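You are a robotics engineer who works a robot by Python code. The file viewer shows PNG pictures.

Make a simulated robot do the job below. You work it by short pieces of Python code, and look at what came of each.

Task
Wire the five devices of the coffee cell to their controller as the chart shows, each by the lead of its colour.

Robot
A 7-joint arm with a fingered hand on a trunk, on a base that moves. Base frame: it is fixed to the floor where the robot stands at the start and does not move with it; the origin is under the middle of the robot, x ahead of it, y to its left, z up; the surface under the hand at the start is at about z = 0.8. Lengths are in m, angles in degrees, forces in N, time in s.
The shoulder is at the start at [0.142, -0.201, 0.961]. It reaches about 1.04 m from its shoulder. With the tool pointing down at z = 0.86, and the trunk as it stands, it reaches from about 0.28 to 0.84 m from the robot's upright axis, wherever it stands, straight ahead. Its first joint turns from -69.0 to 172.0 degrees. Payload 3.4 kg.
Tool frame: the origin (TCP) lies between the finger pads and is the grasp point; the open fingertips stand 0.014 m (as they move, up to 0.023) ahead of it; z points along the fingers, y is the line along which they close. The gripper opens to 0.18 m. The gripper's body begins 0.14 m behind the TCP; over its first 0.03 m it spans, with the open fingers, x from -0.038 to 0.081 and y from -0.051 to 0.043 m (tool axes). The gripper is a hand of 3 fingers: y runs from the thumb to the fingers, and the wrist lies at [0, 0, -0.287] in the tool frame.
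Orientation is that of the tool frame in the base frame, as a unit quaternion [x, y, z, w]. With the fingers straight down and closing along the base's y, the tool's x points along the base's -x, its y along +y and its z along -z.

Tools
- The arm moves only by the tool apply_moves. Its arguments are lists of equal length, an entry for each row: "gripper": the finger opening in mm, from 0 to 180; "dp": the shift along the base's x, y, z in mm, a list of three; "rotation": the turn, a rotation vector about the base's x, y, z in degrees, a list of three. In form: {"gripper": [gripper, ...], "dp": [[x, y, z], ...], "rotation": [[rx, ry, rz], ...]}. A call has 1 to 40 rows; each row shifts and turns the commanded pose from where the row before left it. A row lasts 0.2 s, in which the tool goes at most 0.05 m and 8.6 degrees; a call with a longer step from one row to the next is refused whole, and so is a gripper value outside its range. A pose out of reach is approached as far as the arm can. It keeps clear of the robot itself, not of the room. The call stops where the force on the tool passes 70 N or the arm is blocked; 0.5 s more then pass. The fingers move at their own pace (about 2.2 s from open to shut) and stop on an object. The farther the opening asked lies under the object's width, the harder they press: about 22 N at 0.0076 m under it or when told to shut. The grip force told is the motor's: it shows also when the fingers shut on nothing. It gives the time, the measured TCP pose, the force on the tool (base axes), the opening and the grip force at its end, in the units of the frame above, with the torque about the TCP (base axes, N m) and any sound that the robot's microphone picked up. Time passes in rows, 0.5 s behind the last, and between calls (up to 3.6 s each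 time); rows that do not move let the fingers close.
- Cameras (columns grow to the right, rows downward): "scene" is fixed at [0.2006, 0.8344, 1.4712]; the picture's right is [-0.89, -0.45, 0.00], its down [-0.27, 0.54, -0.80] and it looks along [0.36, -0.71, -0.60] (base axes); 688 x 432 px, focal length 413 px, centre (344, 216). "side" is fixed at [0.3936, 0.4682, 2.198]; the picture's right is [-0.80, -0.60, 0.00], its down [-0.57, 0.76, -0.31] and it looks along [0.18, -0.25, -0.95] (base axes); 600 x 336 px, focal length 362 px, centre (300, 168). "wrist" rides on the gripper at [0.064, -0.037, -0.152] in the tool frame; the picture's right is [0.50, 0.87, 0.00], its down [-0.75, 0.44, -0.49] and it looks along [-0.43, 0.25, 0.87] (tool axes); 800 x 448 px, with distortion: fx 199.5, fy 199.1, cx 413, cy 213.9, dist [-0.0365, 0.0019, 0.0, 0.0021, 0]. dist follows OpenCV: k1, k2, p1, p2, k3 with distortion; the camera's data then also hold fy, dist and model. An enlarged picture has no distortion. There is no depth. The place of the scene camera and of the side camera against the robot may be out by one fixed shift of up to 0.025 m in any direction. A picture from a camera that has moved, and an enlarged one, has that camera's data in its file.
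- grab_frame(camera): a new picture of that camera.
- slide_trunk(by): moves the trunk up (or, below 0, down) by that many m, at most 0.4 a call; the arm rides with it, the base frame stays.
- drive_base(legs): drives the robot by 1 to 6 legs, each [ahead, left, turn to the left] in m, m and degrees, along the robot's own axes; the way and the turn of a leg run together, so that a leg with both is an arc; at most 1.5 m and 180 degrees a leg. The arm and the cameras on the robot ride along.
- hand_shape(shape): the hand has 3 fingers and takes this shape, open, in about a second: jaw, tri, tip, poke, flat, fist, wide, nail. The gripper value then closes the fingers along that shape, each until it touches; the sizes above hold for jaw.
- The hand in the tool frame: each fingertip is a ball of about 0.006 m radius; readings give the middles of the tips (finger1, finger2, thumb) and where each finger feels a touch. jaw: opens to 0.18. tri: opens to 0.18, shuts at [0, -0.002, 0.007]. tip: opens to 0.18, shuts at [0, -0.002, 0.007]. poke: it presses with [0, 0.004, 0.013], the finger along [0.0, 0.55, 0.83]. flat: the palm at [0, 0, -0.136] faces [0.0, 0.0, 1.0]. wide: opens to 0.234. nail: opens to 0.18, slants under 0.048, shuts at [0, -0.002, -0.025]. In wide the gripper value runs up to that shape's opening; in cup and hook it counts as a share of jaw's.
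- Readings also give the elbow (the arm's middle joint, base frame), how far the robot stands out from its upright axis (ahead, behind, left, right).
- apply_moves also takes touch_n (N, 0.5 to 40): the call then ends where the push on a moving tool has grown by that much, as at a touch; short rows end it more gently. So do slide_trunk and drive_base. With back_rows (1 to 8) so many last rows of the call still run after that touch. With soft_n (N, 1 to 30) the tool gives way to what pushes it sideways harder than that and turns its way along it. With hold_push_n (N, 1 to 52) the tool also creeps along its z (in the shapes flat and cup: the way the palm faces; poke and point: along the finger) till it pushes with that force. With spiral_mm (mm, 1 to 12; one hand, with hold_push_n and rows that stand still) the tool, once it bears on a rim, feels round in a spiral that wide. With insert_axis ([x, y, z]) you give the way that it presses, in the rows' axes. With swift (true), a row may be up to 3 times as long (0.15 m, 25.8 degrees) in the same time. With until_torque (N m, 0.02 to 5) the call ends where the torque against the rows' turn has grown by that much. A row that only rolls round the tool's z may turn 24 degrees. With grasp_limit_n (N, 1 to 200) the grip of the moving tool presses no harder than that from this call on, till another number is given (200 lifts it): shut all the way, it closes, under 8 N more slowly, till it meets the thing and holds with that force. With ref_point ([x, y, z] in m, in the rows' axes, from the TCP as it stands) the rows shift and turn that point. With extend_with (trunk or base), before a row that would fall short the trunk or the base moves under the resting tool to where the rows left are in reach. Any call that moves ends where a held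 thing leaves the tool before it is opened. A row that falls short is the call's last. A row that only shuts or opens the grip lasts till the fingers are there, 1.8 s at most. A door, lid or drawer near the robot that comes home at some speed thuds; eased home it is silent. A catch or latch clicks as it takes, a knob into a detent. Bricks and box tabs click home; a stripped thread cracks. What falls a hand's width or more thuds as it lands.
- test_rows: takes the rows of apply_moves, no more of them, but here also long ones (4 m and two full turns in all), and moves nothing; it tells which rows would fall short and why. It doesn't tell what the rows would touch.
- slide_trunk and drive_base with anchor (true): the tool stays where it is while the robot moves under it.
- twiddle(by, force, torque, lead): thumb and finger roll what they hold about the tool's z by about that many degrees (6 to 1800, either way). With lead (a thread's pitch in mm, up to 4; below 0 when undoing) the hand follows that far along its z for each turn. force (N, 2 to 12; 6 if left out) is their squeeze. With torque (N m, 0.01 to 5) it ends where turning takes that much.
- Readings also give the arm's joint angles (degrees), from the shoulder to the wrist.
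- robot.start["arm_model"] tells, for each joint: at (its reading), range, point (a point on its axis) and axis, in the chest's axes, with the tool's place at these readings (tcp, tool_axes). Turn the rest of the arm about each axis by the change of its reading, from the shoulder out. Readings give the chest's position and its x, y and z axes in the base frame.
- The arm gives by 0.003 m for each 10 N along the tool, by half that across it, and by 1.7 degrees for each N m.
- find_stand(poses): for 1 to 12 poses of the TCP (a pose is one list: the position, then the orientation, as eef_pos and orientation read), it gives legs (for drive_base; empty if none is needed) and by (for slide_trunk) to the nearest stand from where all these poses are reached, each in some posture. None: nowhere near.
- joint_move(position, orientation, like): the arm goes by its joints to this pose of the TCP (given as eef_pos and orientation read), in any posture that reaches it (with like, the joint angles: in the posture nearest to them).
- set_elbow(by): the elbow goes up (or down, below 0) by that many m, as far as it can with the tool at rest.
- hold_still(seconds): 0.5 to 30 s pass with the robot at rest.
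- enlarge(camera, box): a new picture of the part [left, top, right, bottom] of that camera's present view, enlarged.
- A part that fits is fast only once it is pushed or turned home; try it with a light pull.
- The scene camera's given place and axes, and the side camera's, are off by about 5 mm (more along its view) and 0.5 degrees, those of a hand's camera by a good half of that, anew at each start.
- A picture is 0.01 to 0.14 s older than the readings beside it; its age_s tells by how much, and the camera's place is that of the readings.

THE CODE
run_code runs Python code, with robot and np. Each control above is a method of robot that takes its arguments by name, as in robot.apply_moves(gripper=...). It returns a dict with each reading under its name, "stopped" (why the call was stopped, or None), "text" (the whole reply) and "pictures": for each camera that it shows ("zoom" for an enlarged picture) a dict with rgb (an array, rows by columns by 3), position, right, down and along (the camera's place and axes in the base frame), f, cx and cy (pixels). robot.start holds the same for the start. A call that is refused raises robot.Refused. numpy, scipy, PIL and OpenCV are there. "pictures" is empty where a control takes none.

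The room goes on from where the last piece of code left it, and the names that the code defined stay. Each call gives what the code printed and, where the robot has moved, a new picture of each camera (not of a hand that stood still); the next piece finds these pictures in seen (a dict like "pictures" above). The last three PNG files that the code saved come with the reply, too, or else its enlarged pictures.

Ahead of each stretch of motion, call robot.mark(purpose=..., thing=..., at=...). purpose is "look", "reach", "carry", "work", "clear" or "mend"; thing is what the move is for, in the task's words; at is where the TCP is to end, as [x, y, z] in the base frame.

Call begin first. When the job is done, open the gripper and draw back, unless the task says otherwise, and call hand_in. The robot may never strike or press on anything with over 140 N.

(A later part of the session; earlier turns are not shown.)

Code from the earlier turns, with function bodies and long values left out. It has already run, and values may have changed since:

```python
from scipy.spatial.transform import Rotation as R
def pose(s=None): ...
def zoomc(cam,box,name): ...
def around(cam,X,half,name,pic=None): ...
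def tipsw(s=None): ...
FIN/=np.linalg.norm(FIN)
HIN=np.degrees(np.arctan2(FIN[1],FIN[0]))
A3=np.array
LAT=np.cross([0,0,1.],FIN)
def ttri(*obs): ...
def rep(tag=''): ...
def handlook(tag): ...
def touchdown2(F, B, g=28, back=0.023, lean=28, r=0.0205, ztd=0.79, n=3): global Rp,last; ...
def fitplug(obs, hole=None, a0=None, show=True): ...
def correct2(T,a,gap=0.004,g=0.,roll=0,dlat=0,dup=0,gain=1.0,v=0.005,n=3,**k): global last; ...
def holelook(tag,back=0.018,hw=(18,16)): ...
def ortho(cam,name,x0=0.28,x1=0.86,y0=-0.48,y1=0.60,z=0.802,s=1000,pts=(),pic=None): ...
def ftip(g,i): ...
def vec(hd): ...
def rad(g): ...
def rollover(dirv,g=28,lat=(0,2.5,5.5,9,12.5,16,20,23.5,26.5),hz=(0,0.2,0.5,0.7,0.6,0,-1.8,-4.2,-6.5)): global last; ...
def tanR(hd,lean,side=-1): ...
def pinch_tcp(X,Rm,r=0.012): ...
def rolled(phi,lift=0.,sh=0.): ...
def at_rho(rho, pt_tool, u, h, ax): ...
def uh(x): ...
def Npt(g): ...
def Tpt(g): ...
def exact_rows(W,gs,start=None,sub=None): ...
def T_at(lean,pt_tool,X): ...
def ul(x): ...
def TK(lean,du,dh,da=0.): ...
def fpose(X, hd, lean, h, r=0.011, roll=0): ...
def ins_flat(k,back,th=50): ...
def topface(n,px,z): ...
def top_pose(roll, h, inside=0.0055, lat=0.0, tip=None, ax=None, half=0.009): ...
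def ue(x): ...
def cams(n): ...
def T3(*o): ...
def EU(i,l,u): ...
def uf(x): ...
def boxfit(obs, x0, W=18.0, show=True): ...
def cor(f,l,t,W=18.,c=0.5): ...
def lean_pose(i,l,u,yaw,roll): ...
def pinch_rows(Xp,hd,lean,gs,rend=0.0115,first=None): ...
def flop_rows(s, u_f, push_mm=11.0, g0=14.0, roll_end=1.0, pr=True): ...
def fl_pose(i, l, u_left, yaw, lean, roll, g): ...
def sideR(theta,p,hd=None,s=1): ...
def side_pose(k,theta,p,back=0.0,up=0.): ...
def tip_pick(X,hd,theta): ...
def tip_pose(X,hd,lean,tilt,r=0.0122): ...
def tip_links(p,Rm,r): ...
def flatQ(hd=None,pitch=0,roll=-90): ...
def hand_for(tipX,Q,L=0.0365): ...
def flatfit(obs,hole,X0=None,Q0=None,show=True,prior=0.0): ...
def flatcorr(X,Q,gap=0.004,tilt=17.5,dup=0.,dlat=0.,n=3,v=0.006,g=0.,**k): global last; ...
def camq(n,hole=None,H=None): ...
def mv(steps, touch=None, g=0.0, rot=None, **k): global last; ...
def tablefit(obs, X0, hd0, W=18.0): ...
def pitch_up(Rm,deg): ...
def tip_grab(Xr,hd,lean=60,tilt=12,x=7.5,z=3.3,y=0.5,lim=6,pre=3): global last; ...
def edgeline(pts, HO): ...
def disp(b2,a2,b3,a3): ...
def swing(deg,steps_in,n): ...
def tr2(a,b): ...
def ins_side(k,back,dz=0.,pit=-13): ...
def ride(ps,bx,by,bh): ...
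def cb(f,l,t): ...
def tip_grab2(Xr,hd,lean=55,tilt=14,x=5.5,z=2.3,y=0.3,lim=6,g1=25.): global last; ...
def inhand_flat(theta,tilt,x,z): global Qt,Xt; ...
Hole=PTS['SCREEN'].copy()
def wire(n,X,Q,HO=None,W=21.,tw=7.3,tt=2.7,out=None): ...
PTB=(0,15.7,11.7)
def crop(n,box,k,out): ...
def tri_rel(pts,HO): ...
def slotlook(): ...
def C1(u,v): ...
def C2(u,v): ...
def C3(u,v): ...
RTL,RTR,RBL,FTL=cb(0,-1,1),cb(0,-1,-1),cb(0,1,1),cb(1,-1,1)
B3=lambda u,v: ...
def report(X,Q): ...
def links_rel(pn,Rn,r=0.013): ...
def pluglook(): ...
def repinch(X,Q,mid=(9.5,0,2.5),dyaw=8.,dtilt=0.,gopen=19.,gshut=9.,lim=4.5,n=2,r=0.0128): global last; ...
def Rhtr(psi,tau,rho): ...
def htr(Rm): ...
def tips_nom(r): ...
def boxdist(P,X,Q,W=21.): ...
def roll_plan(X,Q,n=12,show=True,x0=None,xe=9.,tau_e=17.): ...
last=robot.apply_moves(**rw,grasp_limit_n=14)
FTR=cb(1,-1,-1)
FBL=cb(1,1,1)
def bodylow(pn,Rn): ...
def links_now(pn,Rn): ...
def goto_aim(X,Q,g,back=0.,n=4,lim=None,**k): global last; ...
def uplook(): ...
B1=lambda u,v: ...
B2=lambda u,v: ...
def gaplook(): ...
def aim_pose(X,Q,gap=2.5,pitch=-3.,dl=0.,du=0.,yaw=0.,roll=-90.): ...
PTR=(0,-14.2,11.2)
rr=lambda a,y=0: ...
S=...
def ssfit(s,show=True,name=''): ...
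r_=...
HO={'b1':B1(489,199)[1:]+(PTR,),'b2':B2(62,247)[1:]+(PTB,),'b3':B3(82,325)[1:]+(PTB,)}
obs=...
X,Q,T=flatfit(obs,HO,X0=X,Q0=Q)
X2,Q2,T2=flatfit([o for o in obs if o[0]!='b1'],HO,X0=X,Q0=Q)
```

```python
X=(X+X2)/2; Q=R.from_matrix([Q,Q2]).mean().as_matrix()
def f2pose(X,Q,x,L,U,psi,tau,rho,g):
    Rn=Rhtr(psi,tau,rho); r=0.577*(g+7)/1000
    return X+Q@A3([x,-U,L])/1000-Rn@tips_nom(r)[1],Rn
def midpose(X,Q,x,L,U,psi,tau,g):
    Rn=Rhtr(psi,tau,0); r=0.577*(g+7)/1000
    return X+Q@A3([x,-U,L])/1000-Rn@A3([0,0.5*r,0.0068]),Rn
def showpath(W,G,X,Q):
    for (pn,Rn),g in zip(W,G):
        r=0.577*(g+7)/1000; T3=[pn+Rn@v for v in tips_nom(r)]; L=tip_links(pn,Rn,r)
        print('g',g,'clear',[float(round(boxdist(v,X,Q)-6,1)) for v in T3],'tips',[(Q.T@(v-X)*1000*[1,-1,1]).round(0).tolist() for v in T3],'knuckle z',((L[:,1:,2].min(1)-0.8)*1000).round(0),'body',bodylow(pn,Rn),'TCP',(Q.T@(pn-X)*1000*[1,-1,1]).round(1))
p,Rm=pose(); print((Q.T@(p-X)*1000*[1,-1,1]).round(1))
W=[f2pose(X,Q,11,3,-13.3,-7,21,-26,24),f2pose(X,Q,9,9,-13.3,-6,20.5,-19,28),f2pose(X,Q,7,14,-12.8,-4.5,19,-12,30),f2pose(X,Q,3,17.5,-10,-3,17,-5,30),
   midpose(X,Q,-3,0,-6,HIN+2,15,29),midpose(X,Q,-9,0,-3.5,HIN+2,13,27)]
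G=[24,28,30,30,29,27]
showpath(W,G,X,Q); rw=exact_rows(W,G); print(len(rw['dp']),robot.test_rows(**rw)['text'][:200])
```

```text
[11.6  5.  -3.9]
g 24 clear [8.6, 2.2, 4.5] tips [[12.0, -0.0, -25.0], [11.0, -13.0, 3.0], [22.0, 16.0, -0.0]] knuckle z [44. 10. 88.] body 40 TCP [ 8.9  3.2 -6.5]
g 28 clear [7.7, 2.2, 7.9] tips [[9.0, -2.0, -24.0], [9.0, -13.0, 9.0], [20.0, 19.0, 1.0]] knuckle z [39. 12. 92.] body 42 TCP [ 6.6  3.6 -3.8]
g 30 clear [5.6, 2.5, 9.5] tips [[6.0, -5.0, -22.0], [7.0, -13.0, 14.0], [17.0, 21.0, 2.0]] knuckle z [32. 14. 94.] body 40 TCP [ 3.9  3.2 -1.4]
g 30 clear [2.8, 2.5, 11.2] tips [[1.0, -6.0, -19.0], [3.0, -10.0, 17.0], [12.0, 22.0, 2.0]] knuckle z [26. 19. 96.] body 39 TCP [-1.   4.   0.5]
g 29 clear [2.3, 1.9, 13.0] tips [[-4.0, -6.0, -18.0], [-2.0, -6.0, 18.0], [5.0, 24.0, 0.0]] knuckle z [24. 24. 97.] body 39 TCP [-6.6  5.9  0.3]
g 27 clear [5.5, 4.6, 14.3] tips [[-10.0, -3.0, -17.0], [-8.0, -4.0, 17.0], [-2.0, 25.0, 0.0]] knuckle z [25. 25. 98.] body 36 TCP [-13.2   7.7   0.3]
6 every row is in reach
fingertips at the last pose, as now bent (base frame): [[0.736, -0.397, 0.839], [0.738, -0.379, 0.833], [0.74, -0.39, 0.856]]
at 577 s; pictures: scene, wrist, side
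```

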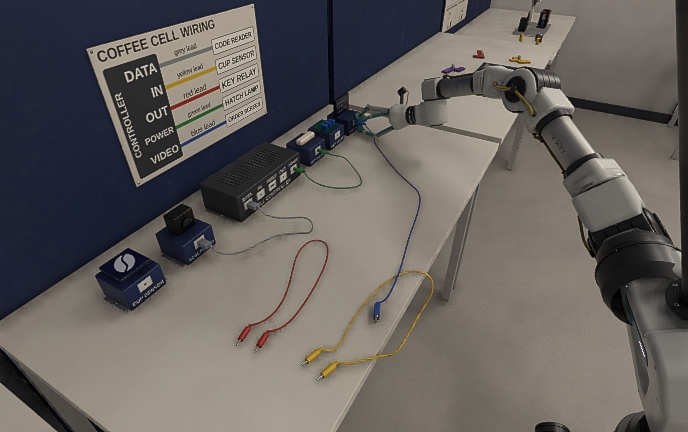

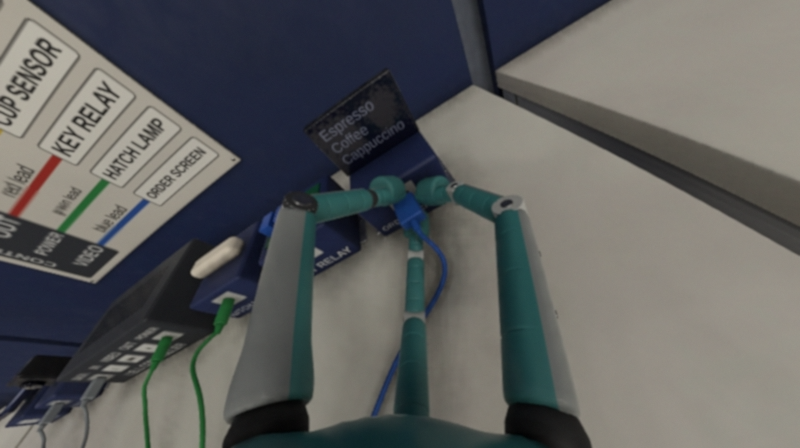

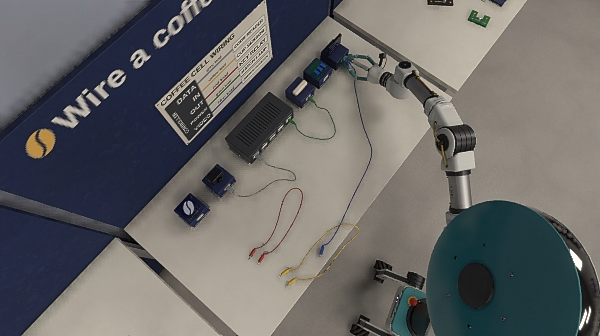

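```python
robot.mark(purpose="reach", thing="blue lead's plug (its rear face, to push it home)", at=[float(v) for v in W[-1][0]])
W1=[f2pose(X,Q,11,2,-13.3,-7,21,-26,26)]
rw=exact_rows(W1+W1,[26,26]); last=robot.apply_moves(**rw); rep()
uplook(); crop('b1',(190,40,430,380),3,'c1')
print([round(boxdist(t,X,Q)-6,1) for t in tipsw()],[(Q.T@(v-X)*1000*[1,-1,1]).round(1).tolist() for v in tipsw()])
```

```text
None [0.7561, -0.3979, 0.843] [-1.6, 0.3, -0.5] ['clock: 578.0', 'opening: 0.0252', 'grasp_force: 0.1', 'fingertips: [[0.0152, 0.0102, 0.0084], [-0.0155, 0.0102, 0.007], [0.0002, -0.0188, 0.007]]', 'touch: [-, -, [0.0043, -0.0203, 0.0131]]']
[np.float64(11.0), np.float64(2.3), np.float64(6.1)] [[13.1, -0.9, -27.5], [10.8, -13.4, 0.5], [22.9, 17.2, -2.1]]
at 578 s; pictures: scene, wrist, side, c2.png, c3.png, c1.png
```

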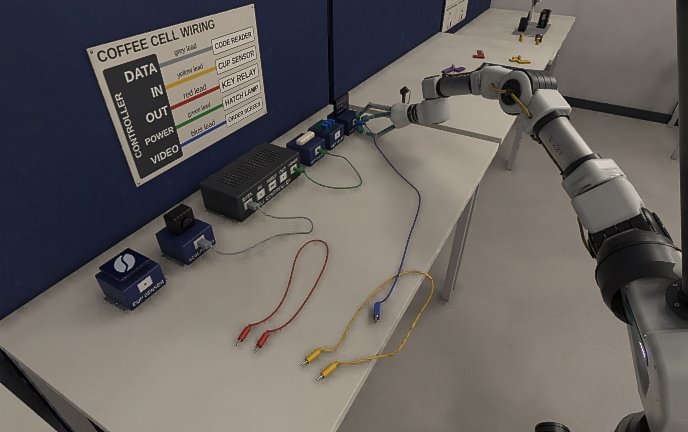

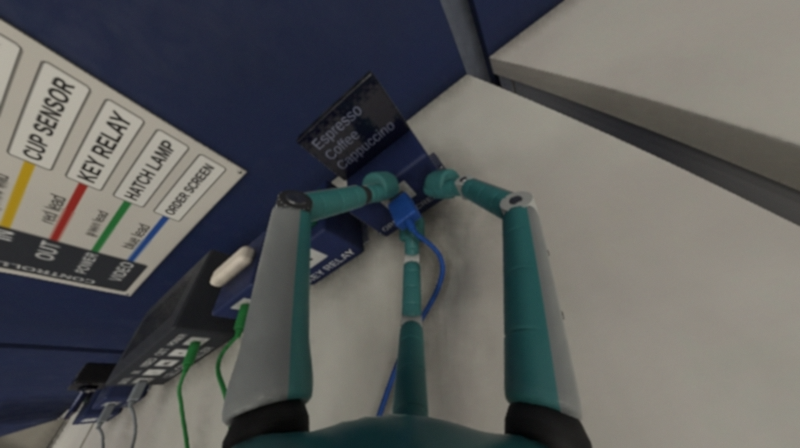

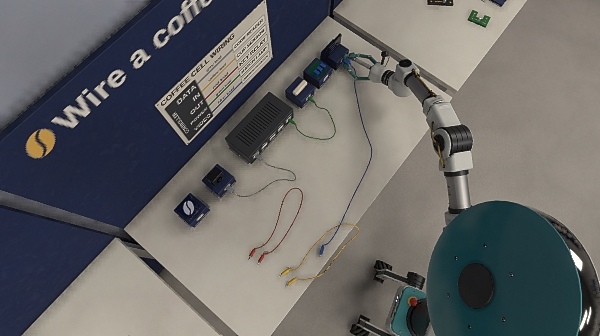

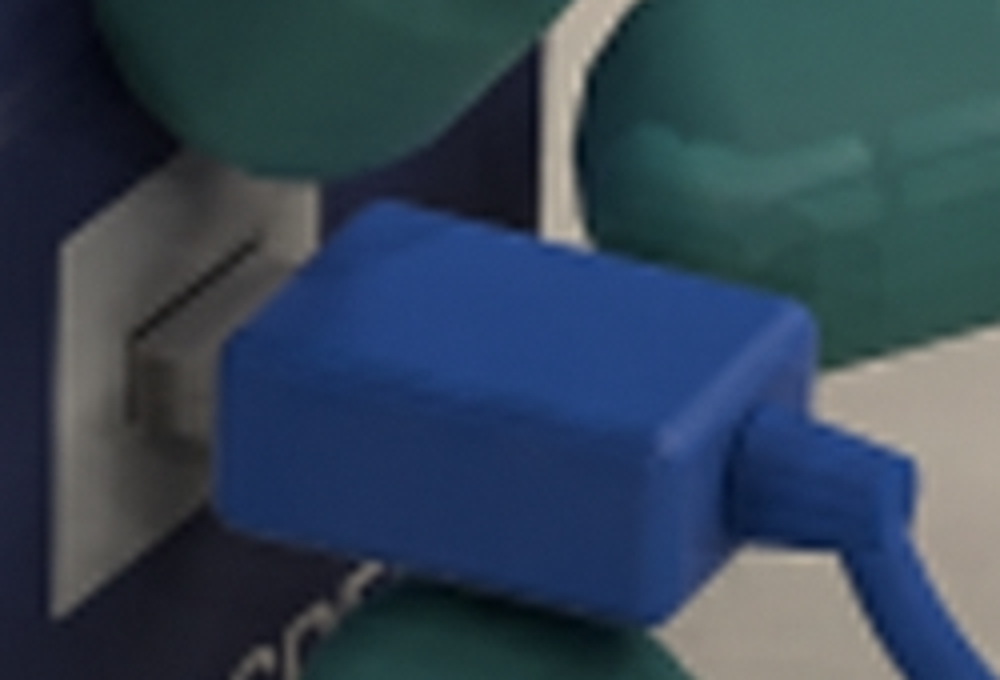

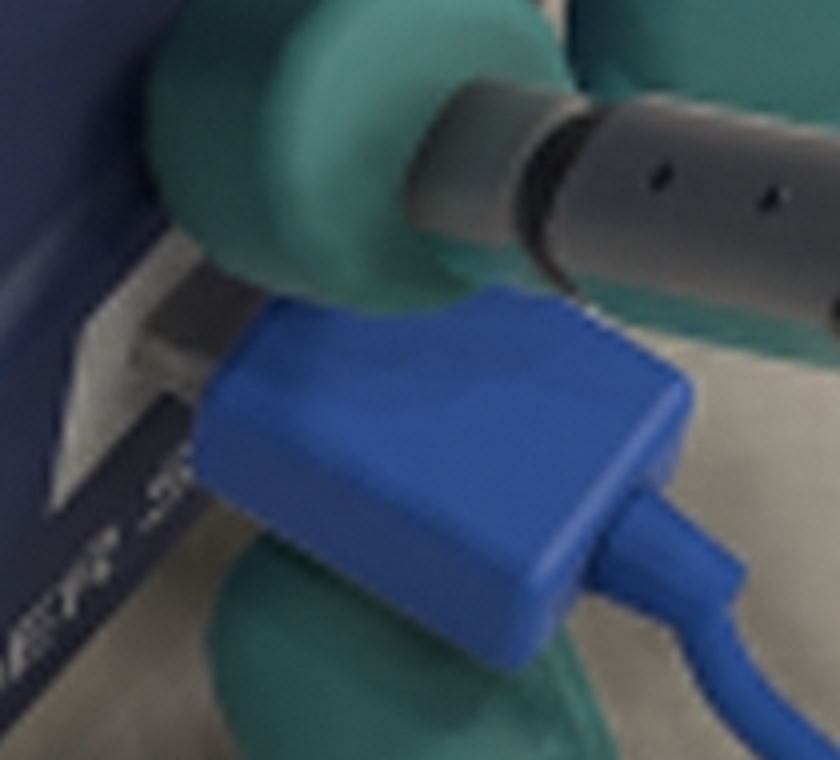

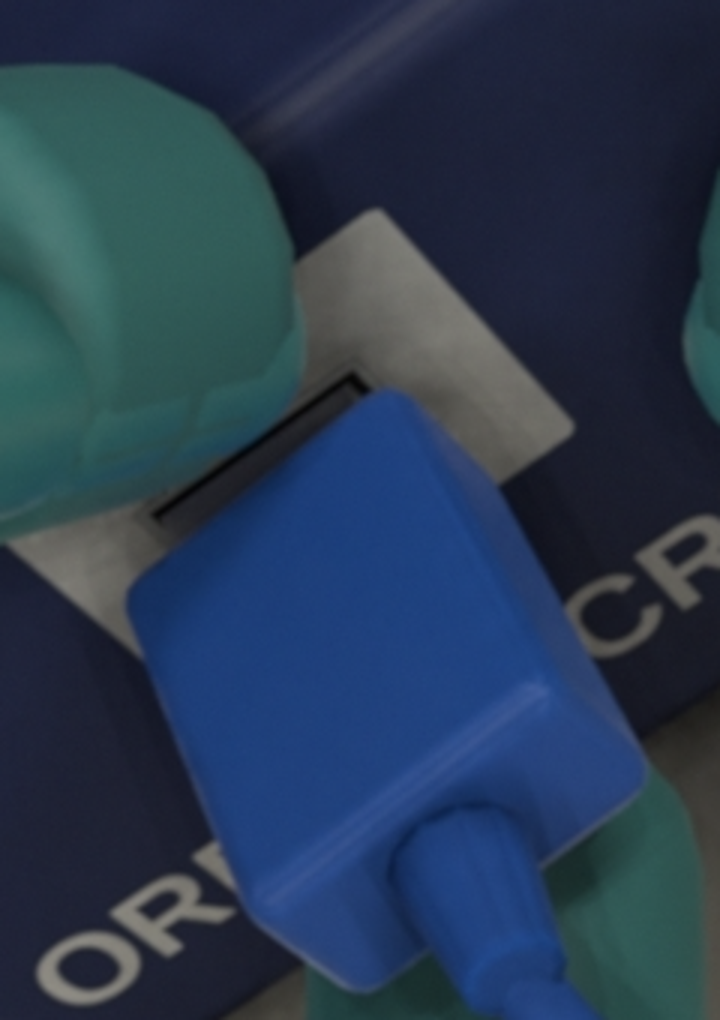

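```python
W=[f2pose(X,Q,7,9,-13.5,-6,20.5,-19,29),f2pose(X,Q,5,15,-13,-4.5,19,-12,32),f2pose(X,Q,1,18.5,-10.5,-3,17,-5,32),
   midpose(X,Q,-5,0,-6,HIN+2,15,31),midpose(X,Q,-10.5,0,-3.5,HIN+2,13,29),midpose(X,Q,-11,0,-2.5,HIN+2,13,22),midpose(X,Q,-11,0,-2,HIN+2,13,15),midpose(X,Q,-11,0,-2,HIN+2,13,15)]
G=[29,32,32,31,29,22,15,15]
rw=exact_rows(W,G); last=robot.apply_moves(**rw,grasp_limit_n=4); rep()
zoomc('wrist',[365,160,475,245],'b1'); around('scene',Hole-FIN*0.018,8,'b2'); around('side',Hole-FIN*0.018,6,'b3')
print([round(boxdist(t,X,Q)-6,1) for t in tipsw()],[(Q.T@(v-X)*1000*[1,-1,1]).round(1).tolist() for v in tipsw()])
```

```text
None [0.7301, -0.3893, 0.8442] [1.1, 0.1, -0.2] ['clock: 580.0', 'opening: 0.0154', 'grasp_force: 0.1', 'fingertips: [[0.0105, 0.0053, 0.0079], [-0.0103, 0.0073, 0.0071], [0.0004, -0.0138, 0.0066]]']
[np.float64(4.7), np.float64(5.3), np.float64(8.3)] [[-10.7, -1.0, -10.0], [-11.3, -3.1, 10.9], [-6.9, 17.6, 0.3]]
at 580 s; pictures: scene, wrist, side, b1.png, b2.png, b3.png
```

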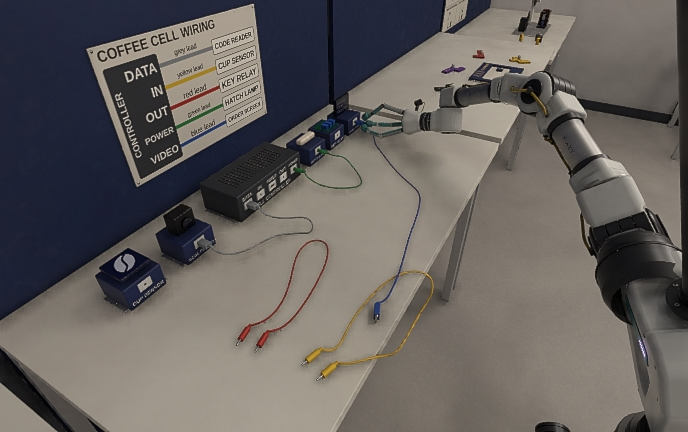

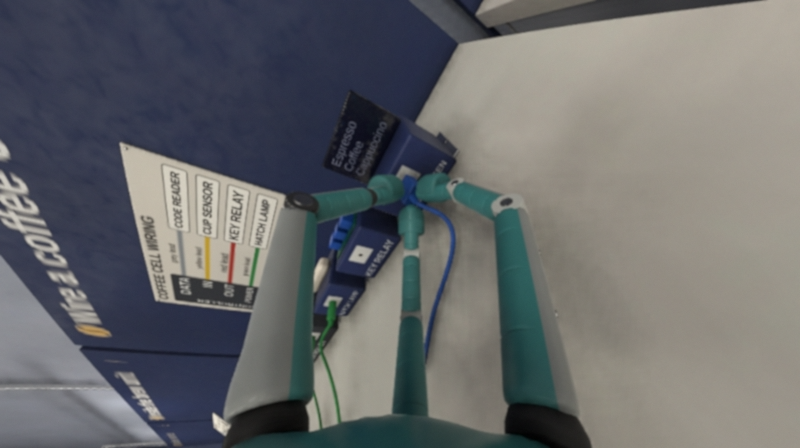

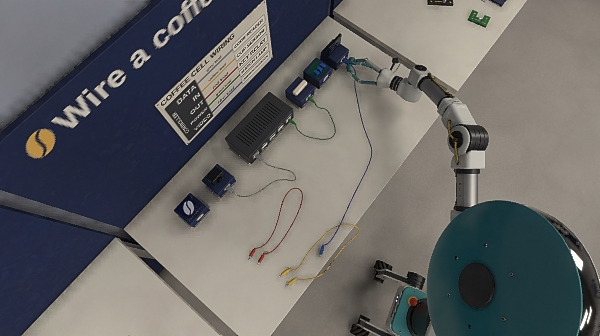

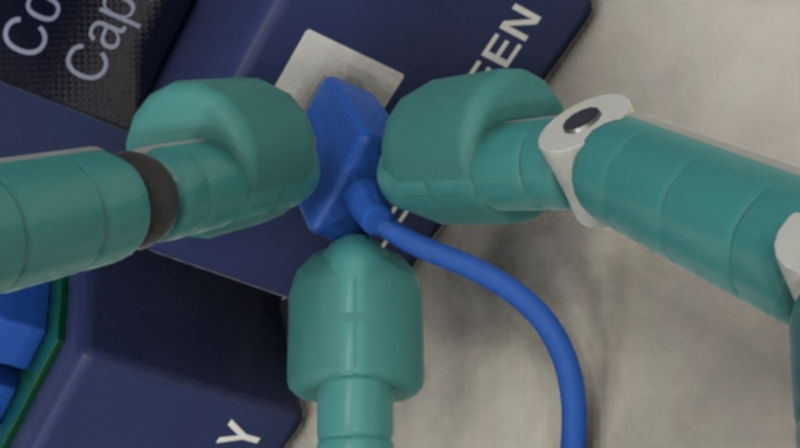

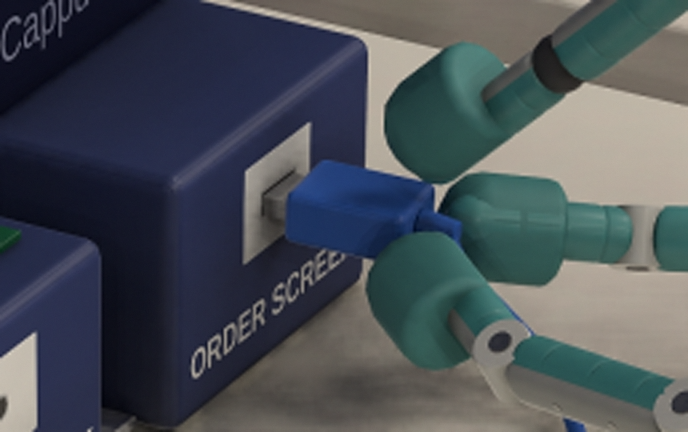

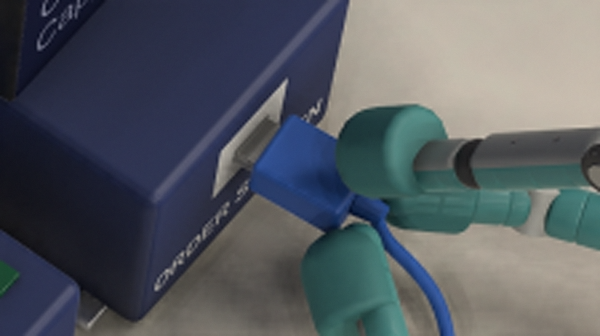

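```python
robot.mark(purpose="work", thing="blue lead's plug into the ORDER SCREEN socket", at=[float(v) for v in pose()[0]+FIN*0.011+LAT*0.002])
mv([(1.5,0,0),(1.5,0,0),(1.2,0,0),(1.2,0.2,0),(1,0.3,0),(1,0.3,0)],2.5,g=15.,grasp_limit_n=22)
zoomc('wrist',[365,160,475,245],'b1'); around('scene',Hole-FIN*0.018,8,'b2'); around('side',Hole-FIN*0.018,6,'b3')
p,Rm=pose()
print([(Q.T@(v-X)*1000*[1,-1,1]).round(1).tolist() for v in tipsw()])
```

```text
moved in,left,up [-0.3 -1.6 -0.3] F [-1.2, 0.2, 0.2] | stopped in row 3: the force on the tool changed by as much as was asked; the commanded pose now lies on the row's line, as far along as the tool got | ['grasp_force: 0.2', 'fingertips: [[0.012, 0.0075, 0.0072], [-0.013, 0.0074, 0.0073], [0.0004, -0.0138, 0.0066]]']
[[-12.4, -3.2, -13.0], [-11.5, -3.5, 12.0], [-7.4, 17.4, -1.3]]
at 581 s; pictures: scene, wrist, side, b1.png, b2.png, b3.png
```

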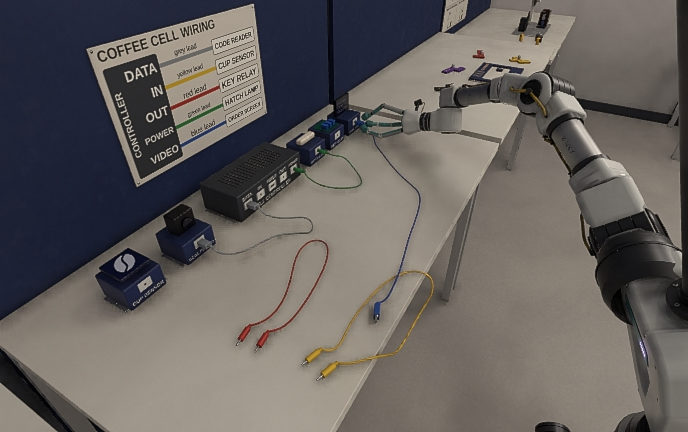

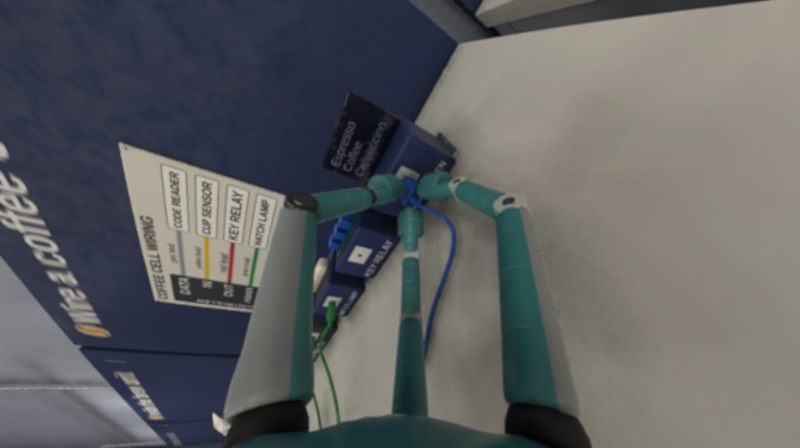

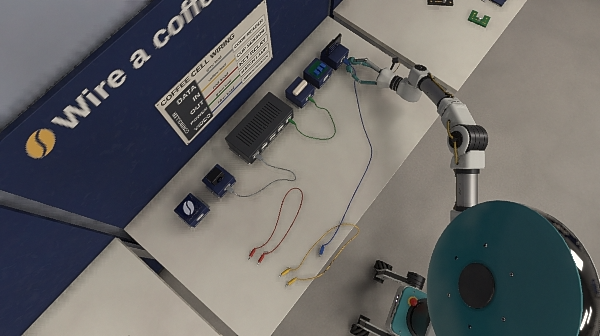

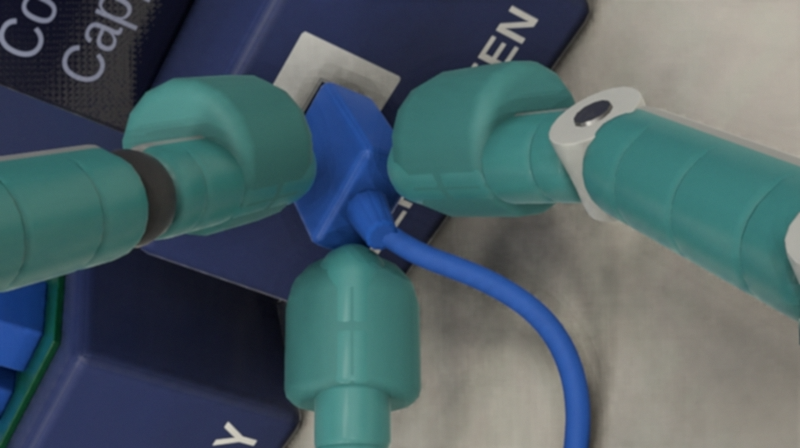

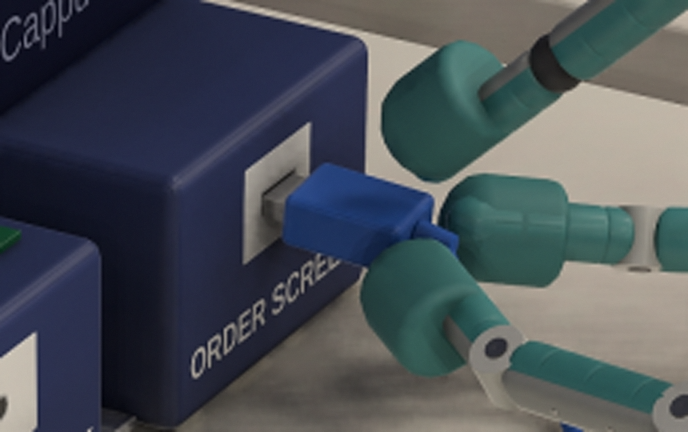

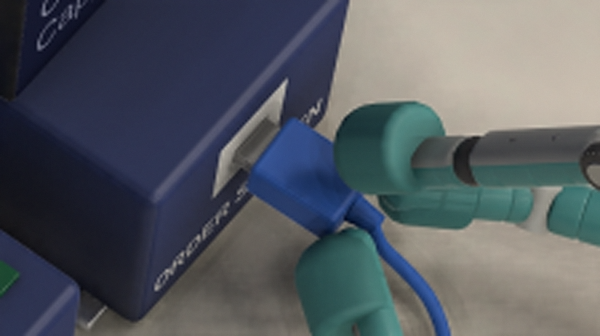

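```python
crop('b1',(250,20,450,300),4,'c1'); crop('b2',(230,110,480,300),4,'c2'); crop('b3',(200,70,410,280),4,'c3'); print(last['text'])
```

```text
clock: 581.2
eef_pos: [0.7297, -0.3909, 0.8439]
orientation: [-0.552, 0.555, -0.441, 0.439]
ft_force: [-1.2, 0.2, 0.2]
moment: [-0.01, 0.02, -0.01]
opening: 0.016
grasp_force: 0.2
shape: tip
fingertips: [[0.012, 0.0075, 0.0072], [-0.013, 0.0074, 0.0073], [0.0004, -0.0138, 0.0066]]
joint angles: [-14.9, 123.1, -23.0, 54.0, -99.1, -35.5, 64.0]
elbow: [0.1966, -0.2082, 1.0972]
joints allow a turn about the tool's z of: [100.0, -260.0]
trunk travel left (down, up): [-0.077, 0.465]
robot x, y, heading: [-0.1984, 0.2495, 11.7]
stands out: [0.798, 0.28, 0.269, 0.868]
chest position: [-0.0721, 0.2699, 0.9701]
chest axes: [[0.8913, 0.1885, -0.4124], [-0.2038, 0.979, 0.0069], [0.405, 0.0779, 0.911]]
stopped in row 3: the force on the tool changed by as much as was asked; the commanded pose now lies on the row's line, as far along as the tool got
at 581 s; pictures: c1.png, c2.png, c3.png
```

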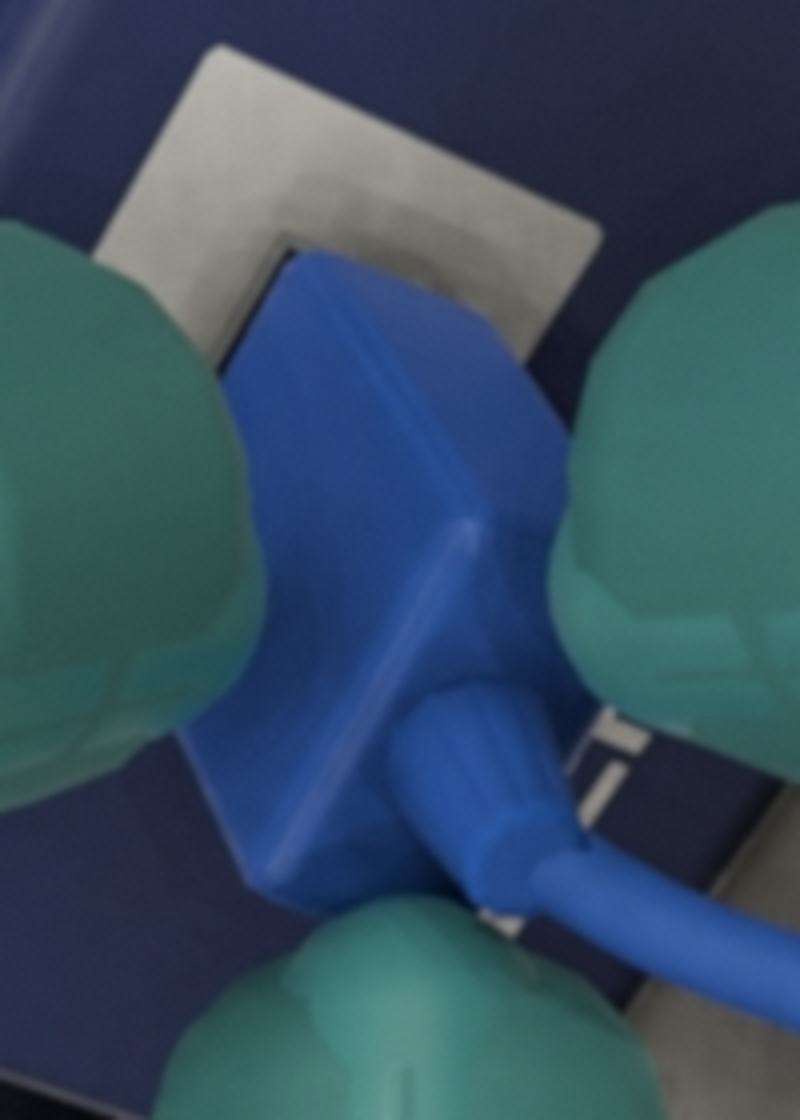

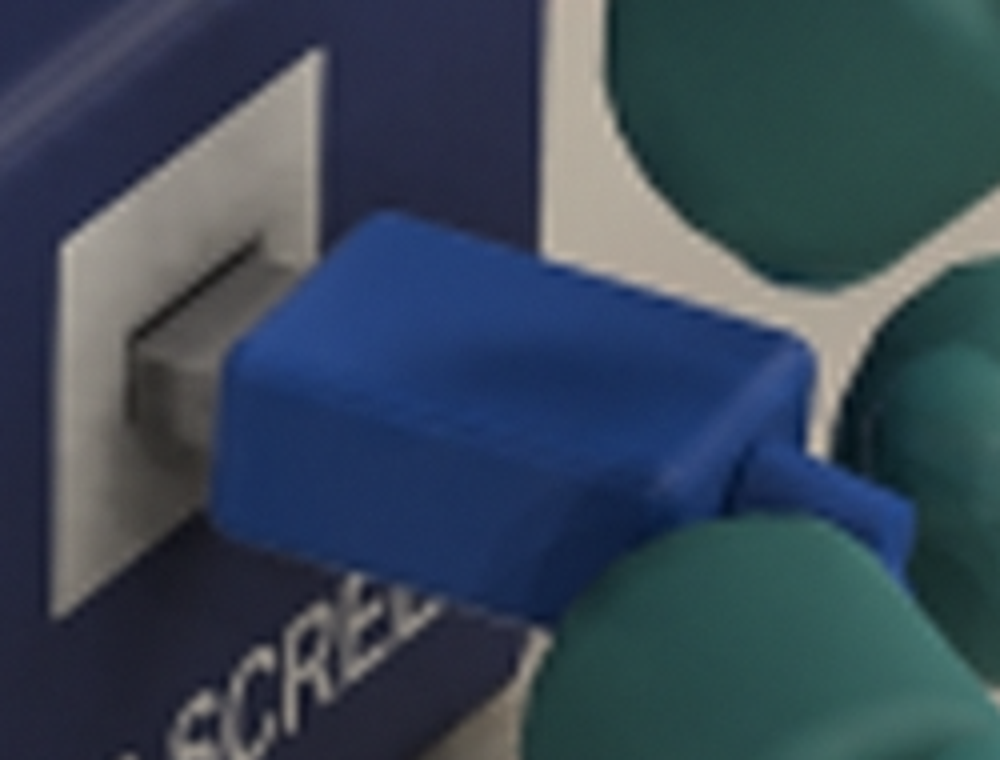

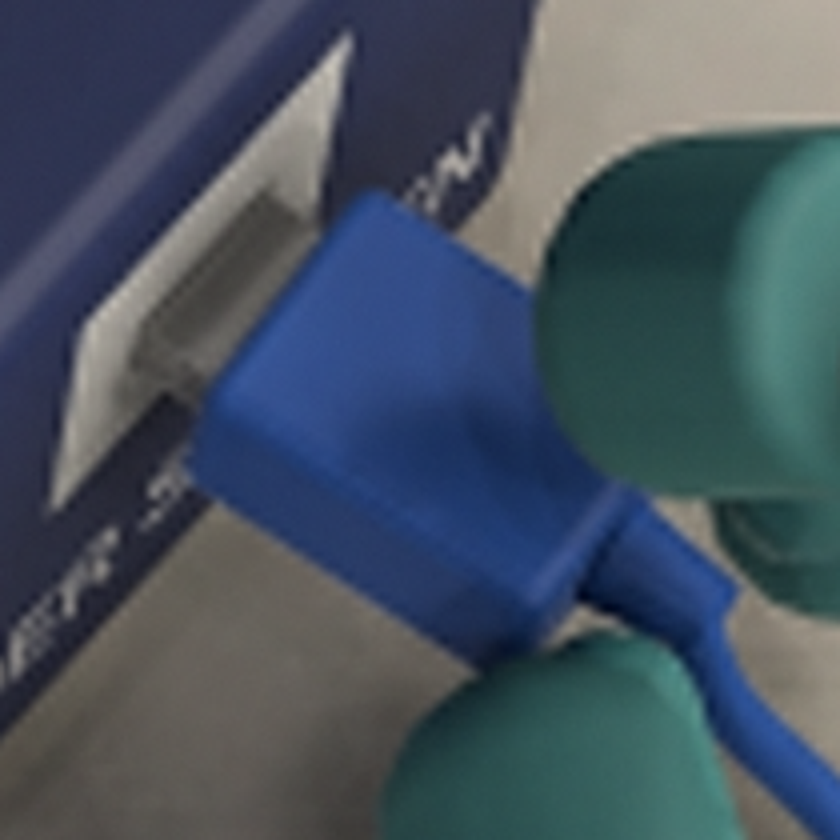

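```python
B1=lambda u,v:('b1',250+u/4,20+v/4)
HO={'b1':B1(217,40)[1:]+(PTR,),'b2':B2(62,247)[1:]+(PTB,),'b3':B3(82,325)[1:]+(PTB,)}
obs=[B1(472,528)+(RTR,),B1(258,882)+(RTL,),B1(312,256)+(FTR,),B1(478,318)+(cb(1,1,-1),),
     B2(660,487)+(RTL,),B2(800,345)+(RTR,),B2(232,355)+(FTL,),B2(220,527)+(FBL,),B2(385,215)+(FTR,),
     B3(532,602)+(RTL,),B3(210,400)+(FTL,),B3(190,468)+(FBL,),B3(370,195)+(FTR,)]
X,Q,T=flatfit(obs,HO,X0=X,Q0=Q); report(X,Q); print(htr(pose()[1]))
P2=tri_rel([B1(408,1005),B3(625,712)],HO); print('f2 ball',(Q.T@(P2-X)*1000*[1,-1,1]).round(1))
P1=tri_rel([B1(660,600),B2(950,440)],HO); print('f1 ball',(Q.T@(P1-X)*1000*[1,-1,1]).round(1))
```

```text
tip in,left,up [2.8 1.3 0.8] yaw 3.5 pitch 5.0 roll -89.3 rms 0.38 | moved in hand [ 0.1  0.4 -2.1] [-0.  -3.7 -0.4]
res [1.1 1.  0.6 0.6 0.4 0.9 0.5 0.6 0.8 0.8 0.1 0.5 0.3]
[-12.5   0.4 -13.4]
[-11.7   0.7  11.6]
[ -6.1 -19.9  -1.7]
corner [1.9 8.3 0.9]
corner [ 2.8 -5.7  0.7]
tilt 90.7 tool z [ 0.97 -0.   -0.23]
[-0.2855 13.0348  0.0251]
in,left,up [-42.4   7.6  -3.8] res [0.38, 0.38]
f2 ball [-8.5 -0.8  9. ]
in,left,up [-40.3 -14.1  -3.3] res [1.01, 1.01]
f1 ball [ -7.7  -0.1 -12.7]
at 581 s; pictures: none, as the robot has not moved
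```

```python
mv([(0.3,0.5,-2.3),(1.3,0,0),(1.3,0.5,0.6),(1.2,0.7,0.9),(1.2,0.6,0.7),(1.0,0.3,0.3),(1.0,0,0),(0,0,0),(0,0,0)],7,g=10.,grasp_limit_n=14)
def uplook2():
    zoomc('wrist',[365,160,475,245],'b1'); around('scene',Hole-FIN*0.018,8,'b2'); around('side',Hole-FIN*0.018,6,'b3')
    crop('b1',(250,20,450,300),4,'c1'); crop('b2',(230,110,480,300),4,'c2'); crop('b3',(200,70,410,280),4,'c3')
uplook2()
```

```text
moved in,left,up [ 0.4  1.7 -2.8] F [-4.2, 0.4, -0.1] | stopped in row 7: the force on the tool changed by as much as was asked; the commanded pose now lies on the row's line, as far along as the tool got | ['grasp_force: 0.0', 'fingertips: [[0.0099, 0.0057, 0.007], [-0.012, 0.0058, 0.0078], [-0.0001, -0.0117, 0.0085]]', 'touch: [-, [-0.0117, 0.0031, 0.0134], -]']
at 583 s; pictures: scene, wrist, side, c1.png, c2.png, c3.png
```

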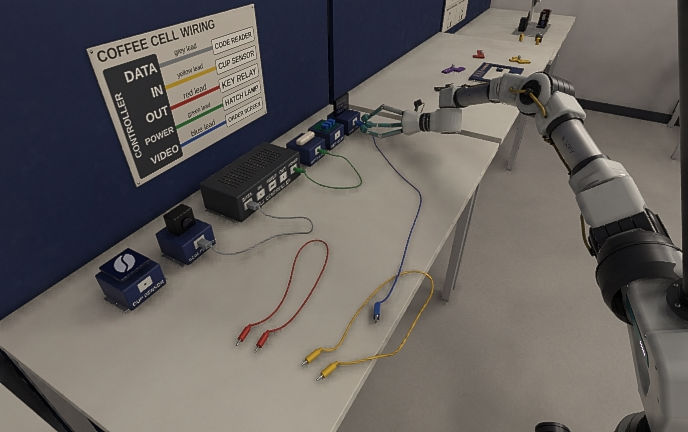

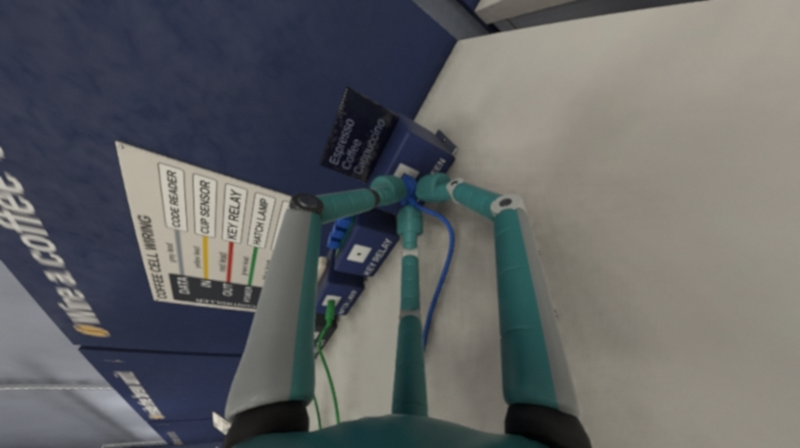

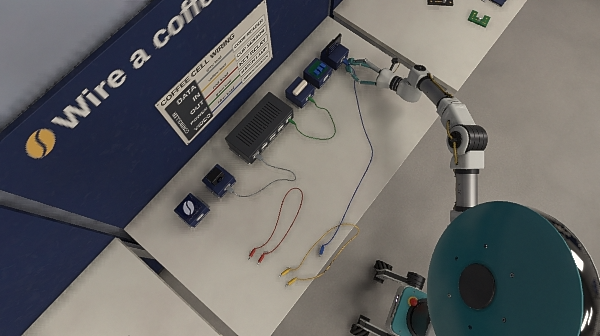

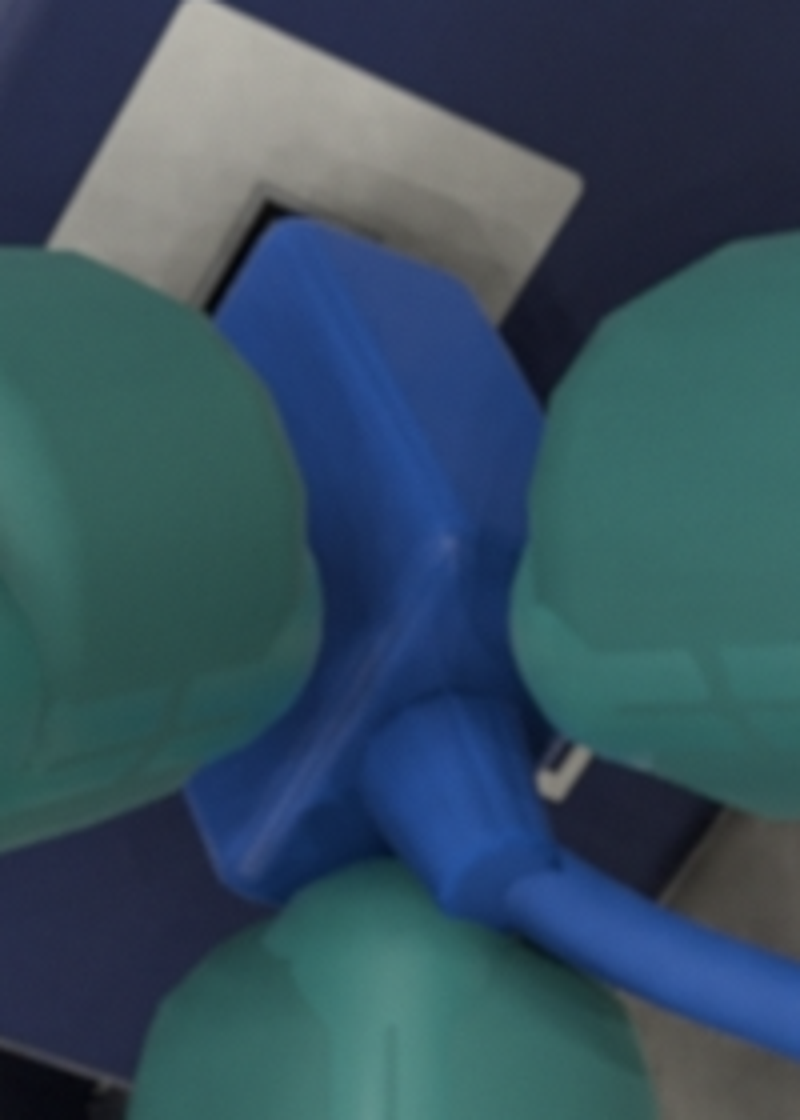

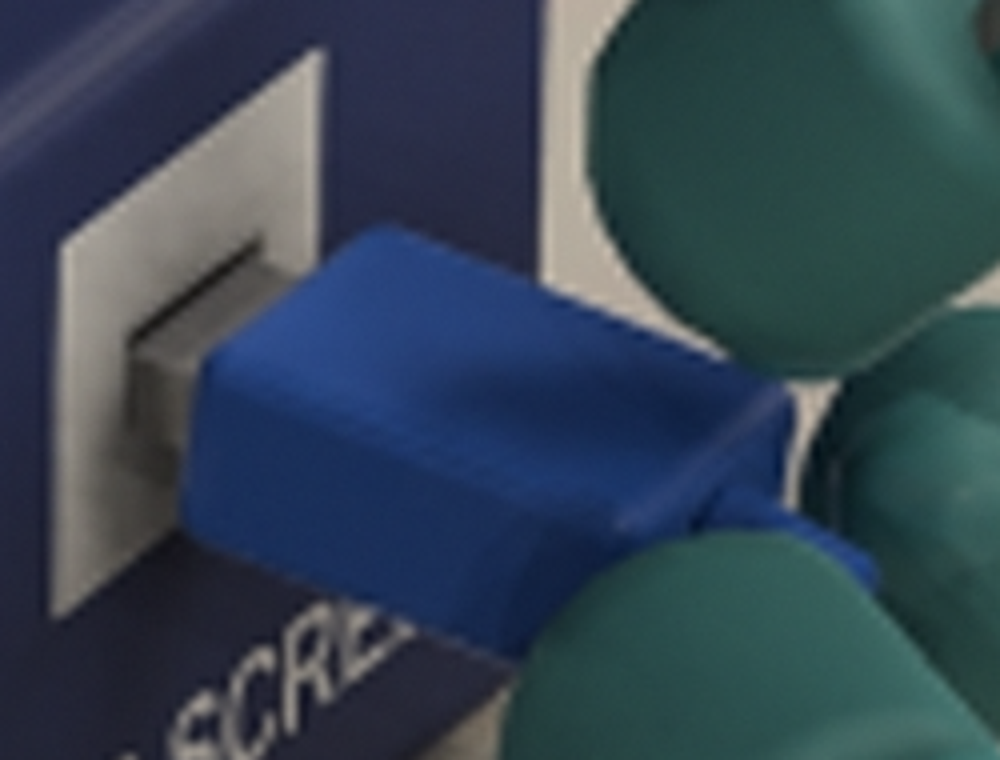

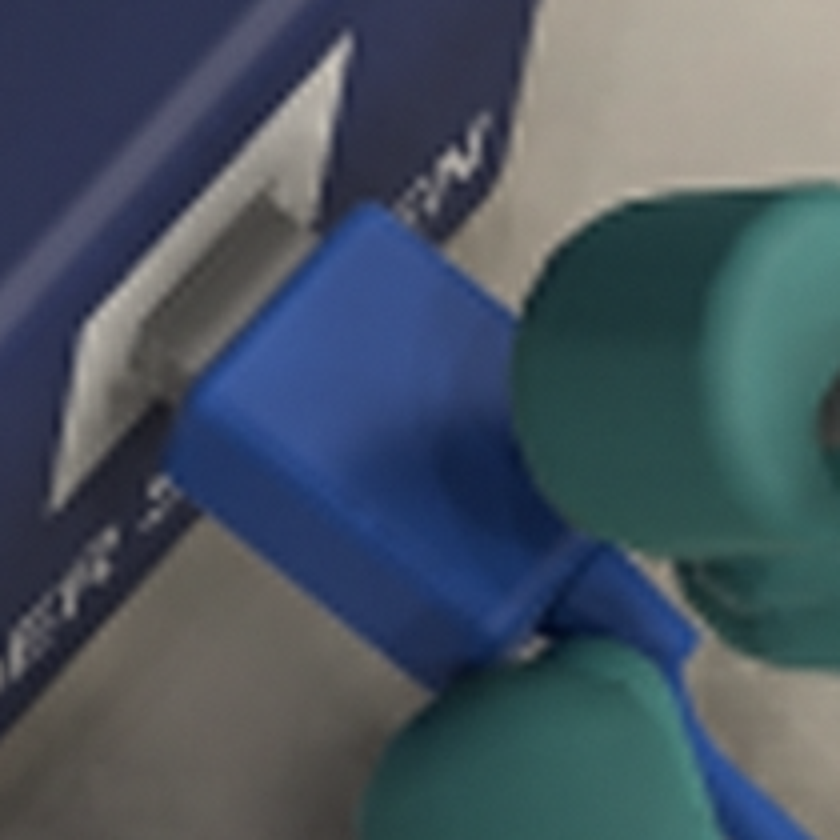

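```python
PBR=(0,-14.2,-11.4)
HO={'b1':B1(588,183)[1:]+(PBR,),'b2':B2(62,247)[1:]+(PTB,),'b3':B3(82,325)[1:]+(PTB,)}
obs=[B1(447,545)+(RTR,),B1(232,880)+(RTL,),B1(295,222)+(FTR,),B1(460,280)+(cb(1,1,-1),),
     B2(622,524)+(RTL,),B2(787,397)+(RTR,),B2(210,363)+(FTL,),B2(190,530)+(FBL,),B2(388,228)+(FTR,),
     B3(490,642)+(RTL,),B3(192,402)+(FTL,),B3(170,472)+(FBL,),B3(368,207)+(FTR,)]
X,Q,T=flatfit(obs,HO,X0=X,Q0=Q); report(X,Q); print(htr(pose()[1]))
d=X-Hole; print('rear centre',(A3([d@FIN,d@LAT,d[2]])*1000).round(1))
p,Rm=pose(); print((Q.T@(p+Rm@A3(last['touch'][1])-X)*1000*[1,-1,1]).round(1))
```

```text
tip in,left,up [3.3 1.  0.8] yaw -0.9 pitch 7.4 roll -89.7 rms 0.28 | moved in hand [ 0.7  2.5 -1.6] [-0.5 -2.4 -4.5]
res [0.8 0.6 0.3 0.5 0.6 0.6 0.6 0.4 0.8 0.2 0.1 0.4 0.4]
[-11.4  -0.4 -13. ]
[-11.9  -0.1   8.9]
[ -4.4 -16.2  -2.7]
corner [2.9 8.  0.7]
corner [ 2.7 -6.   0.7]
tilt 94.1 tool z [ 0.97 -0.   -0.23]
[-0.0379 13.3762  0.1686]
rear centre [-32.9   1.6  -3.9]
[-5.7  0.7  9. ]
at 583 s; pictures: none, as the robot has not moved
```

```python
mv([(-0.6,0.5,0.8),(0,0.3,1.0),(0.3,0,1.0),(0.4,0,0.6),(0,0,0),(0,0,0)],g=2.,grasp_limit_n=8)
uplook2()
```

```text
moved in,left,up [-0.1  0.6  5.5] F [-2.6, -0.7, -0.5] | None | ['mean force: [-3.16, -0.31, 0.15]', 'grasp_force: 7.8', 'fingertips: [[0.0047, 0.0037, 0.0059], [-0.0063, 0.0008, 0.0048], [-0.0001, -0.0002, 0.0058]]']
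at 587 s; pictures: scene, wrist, side, c1.png, c2.png, c3.png
```

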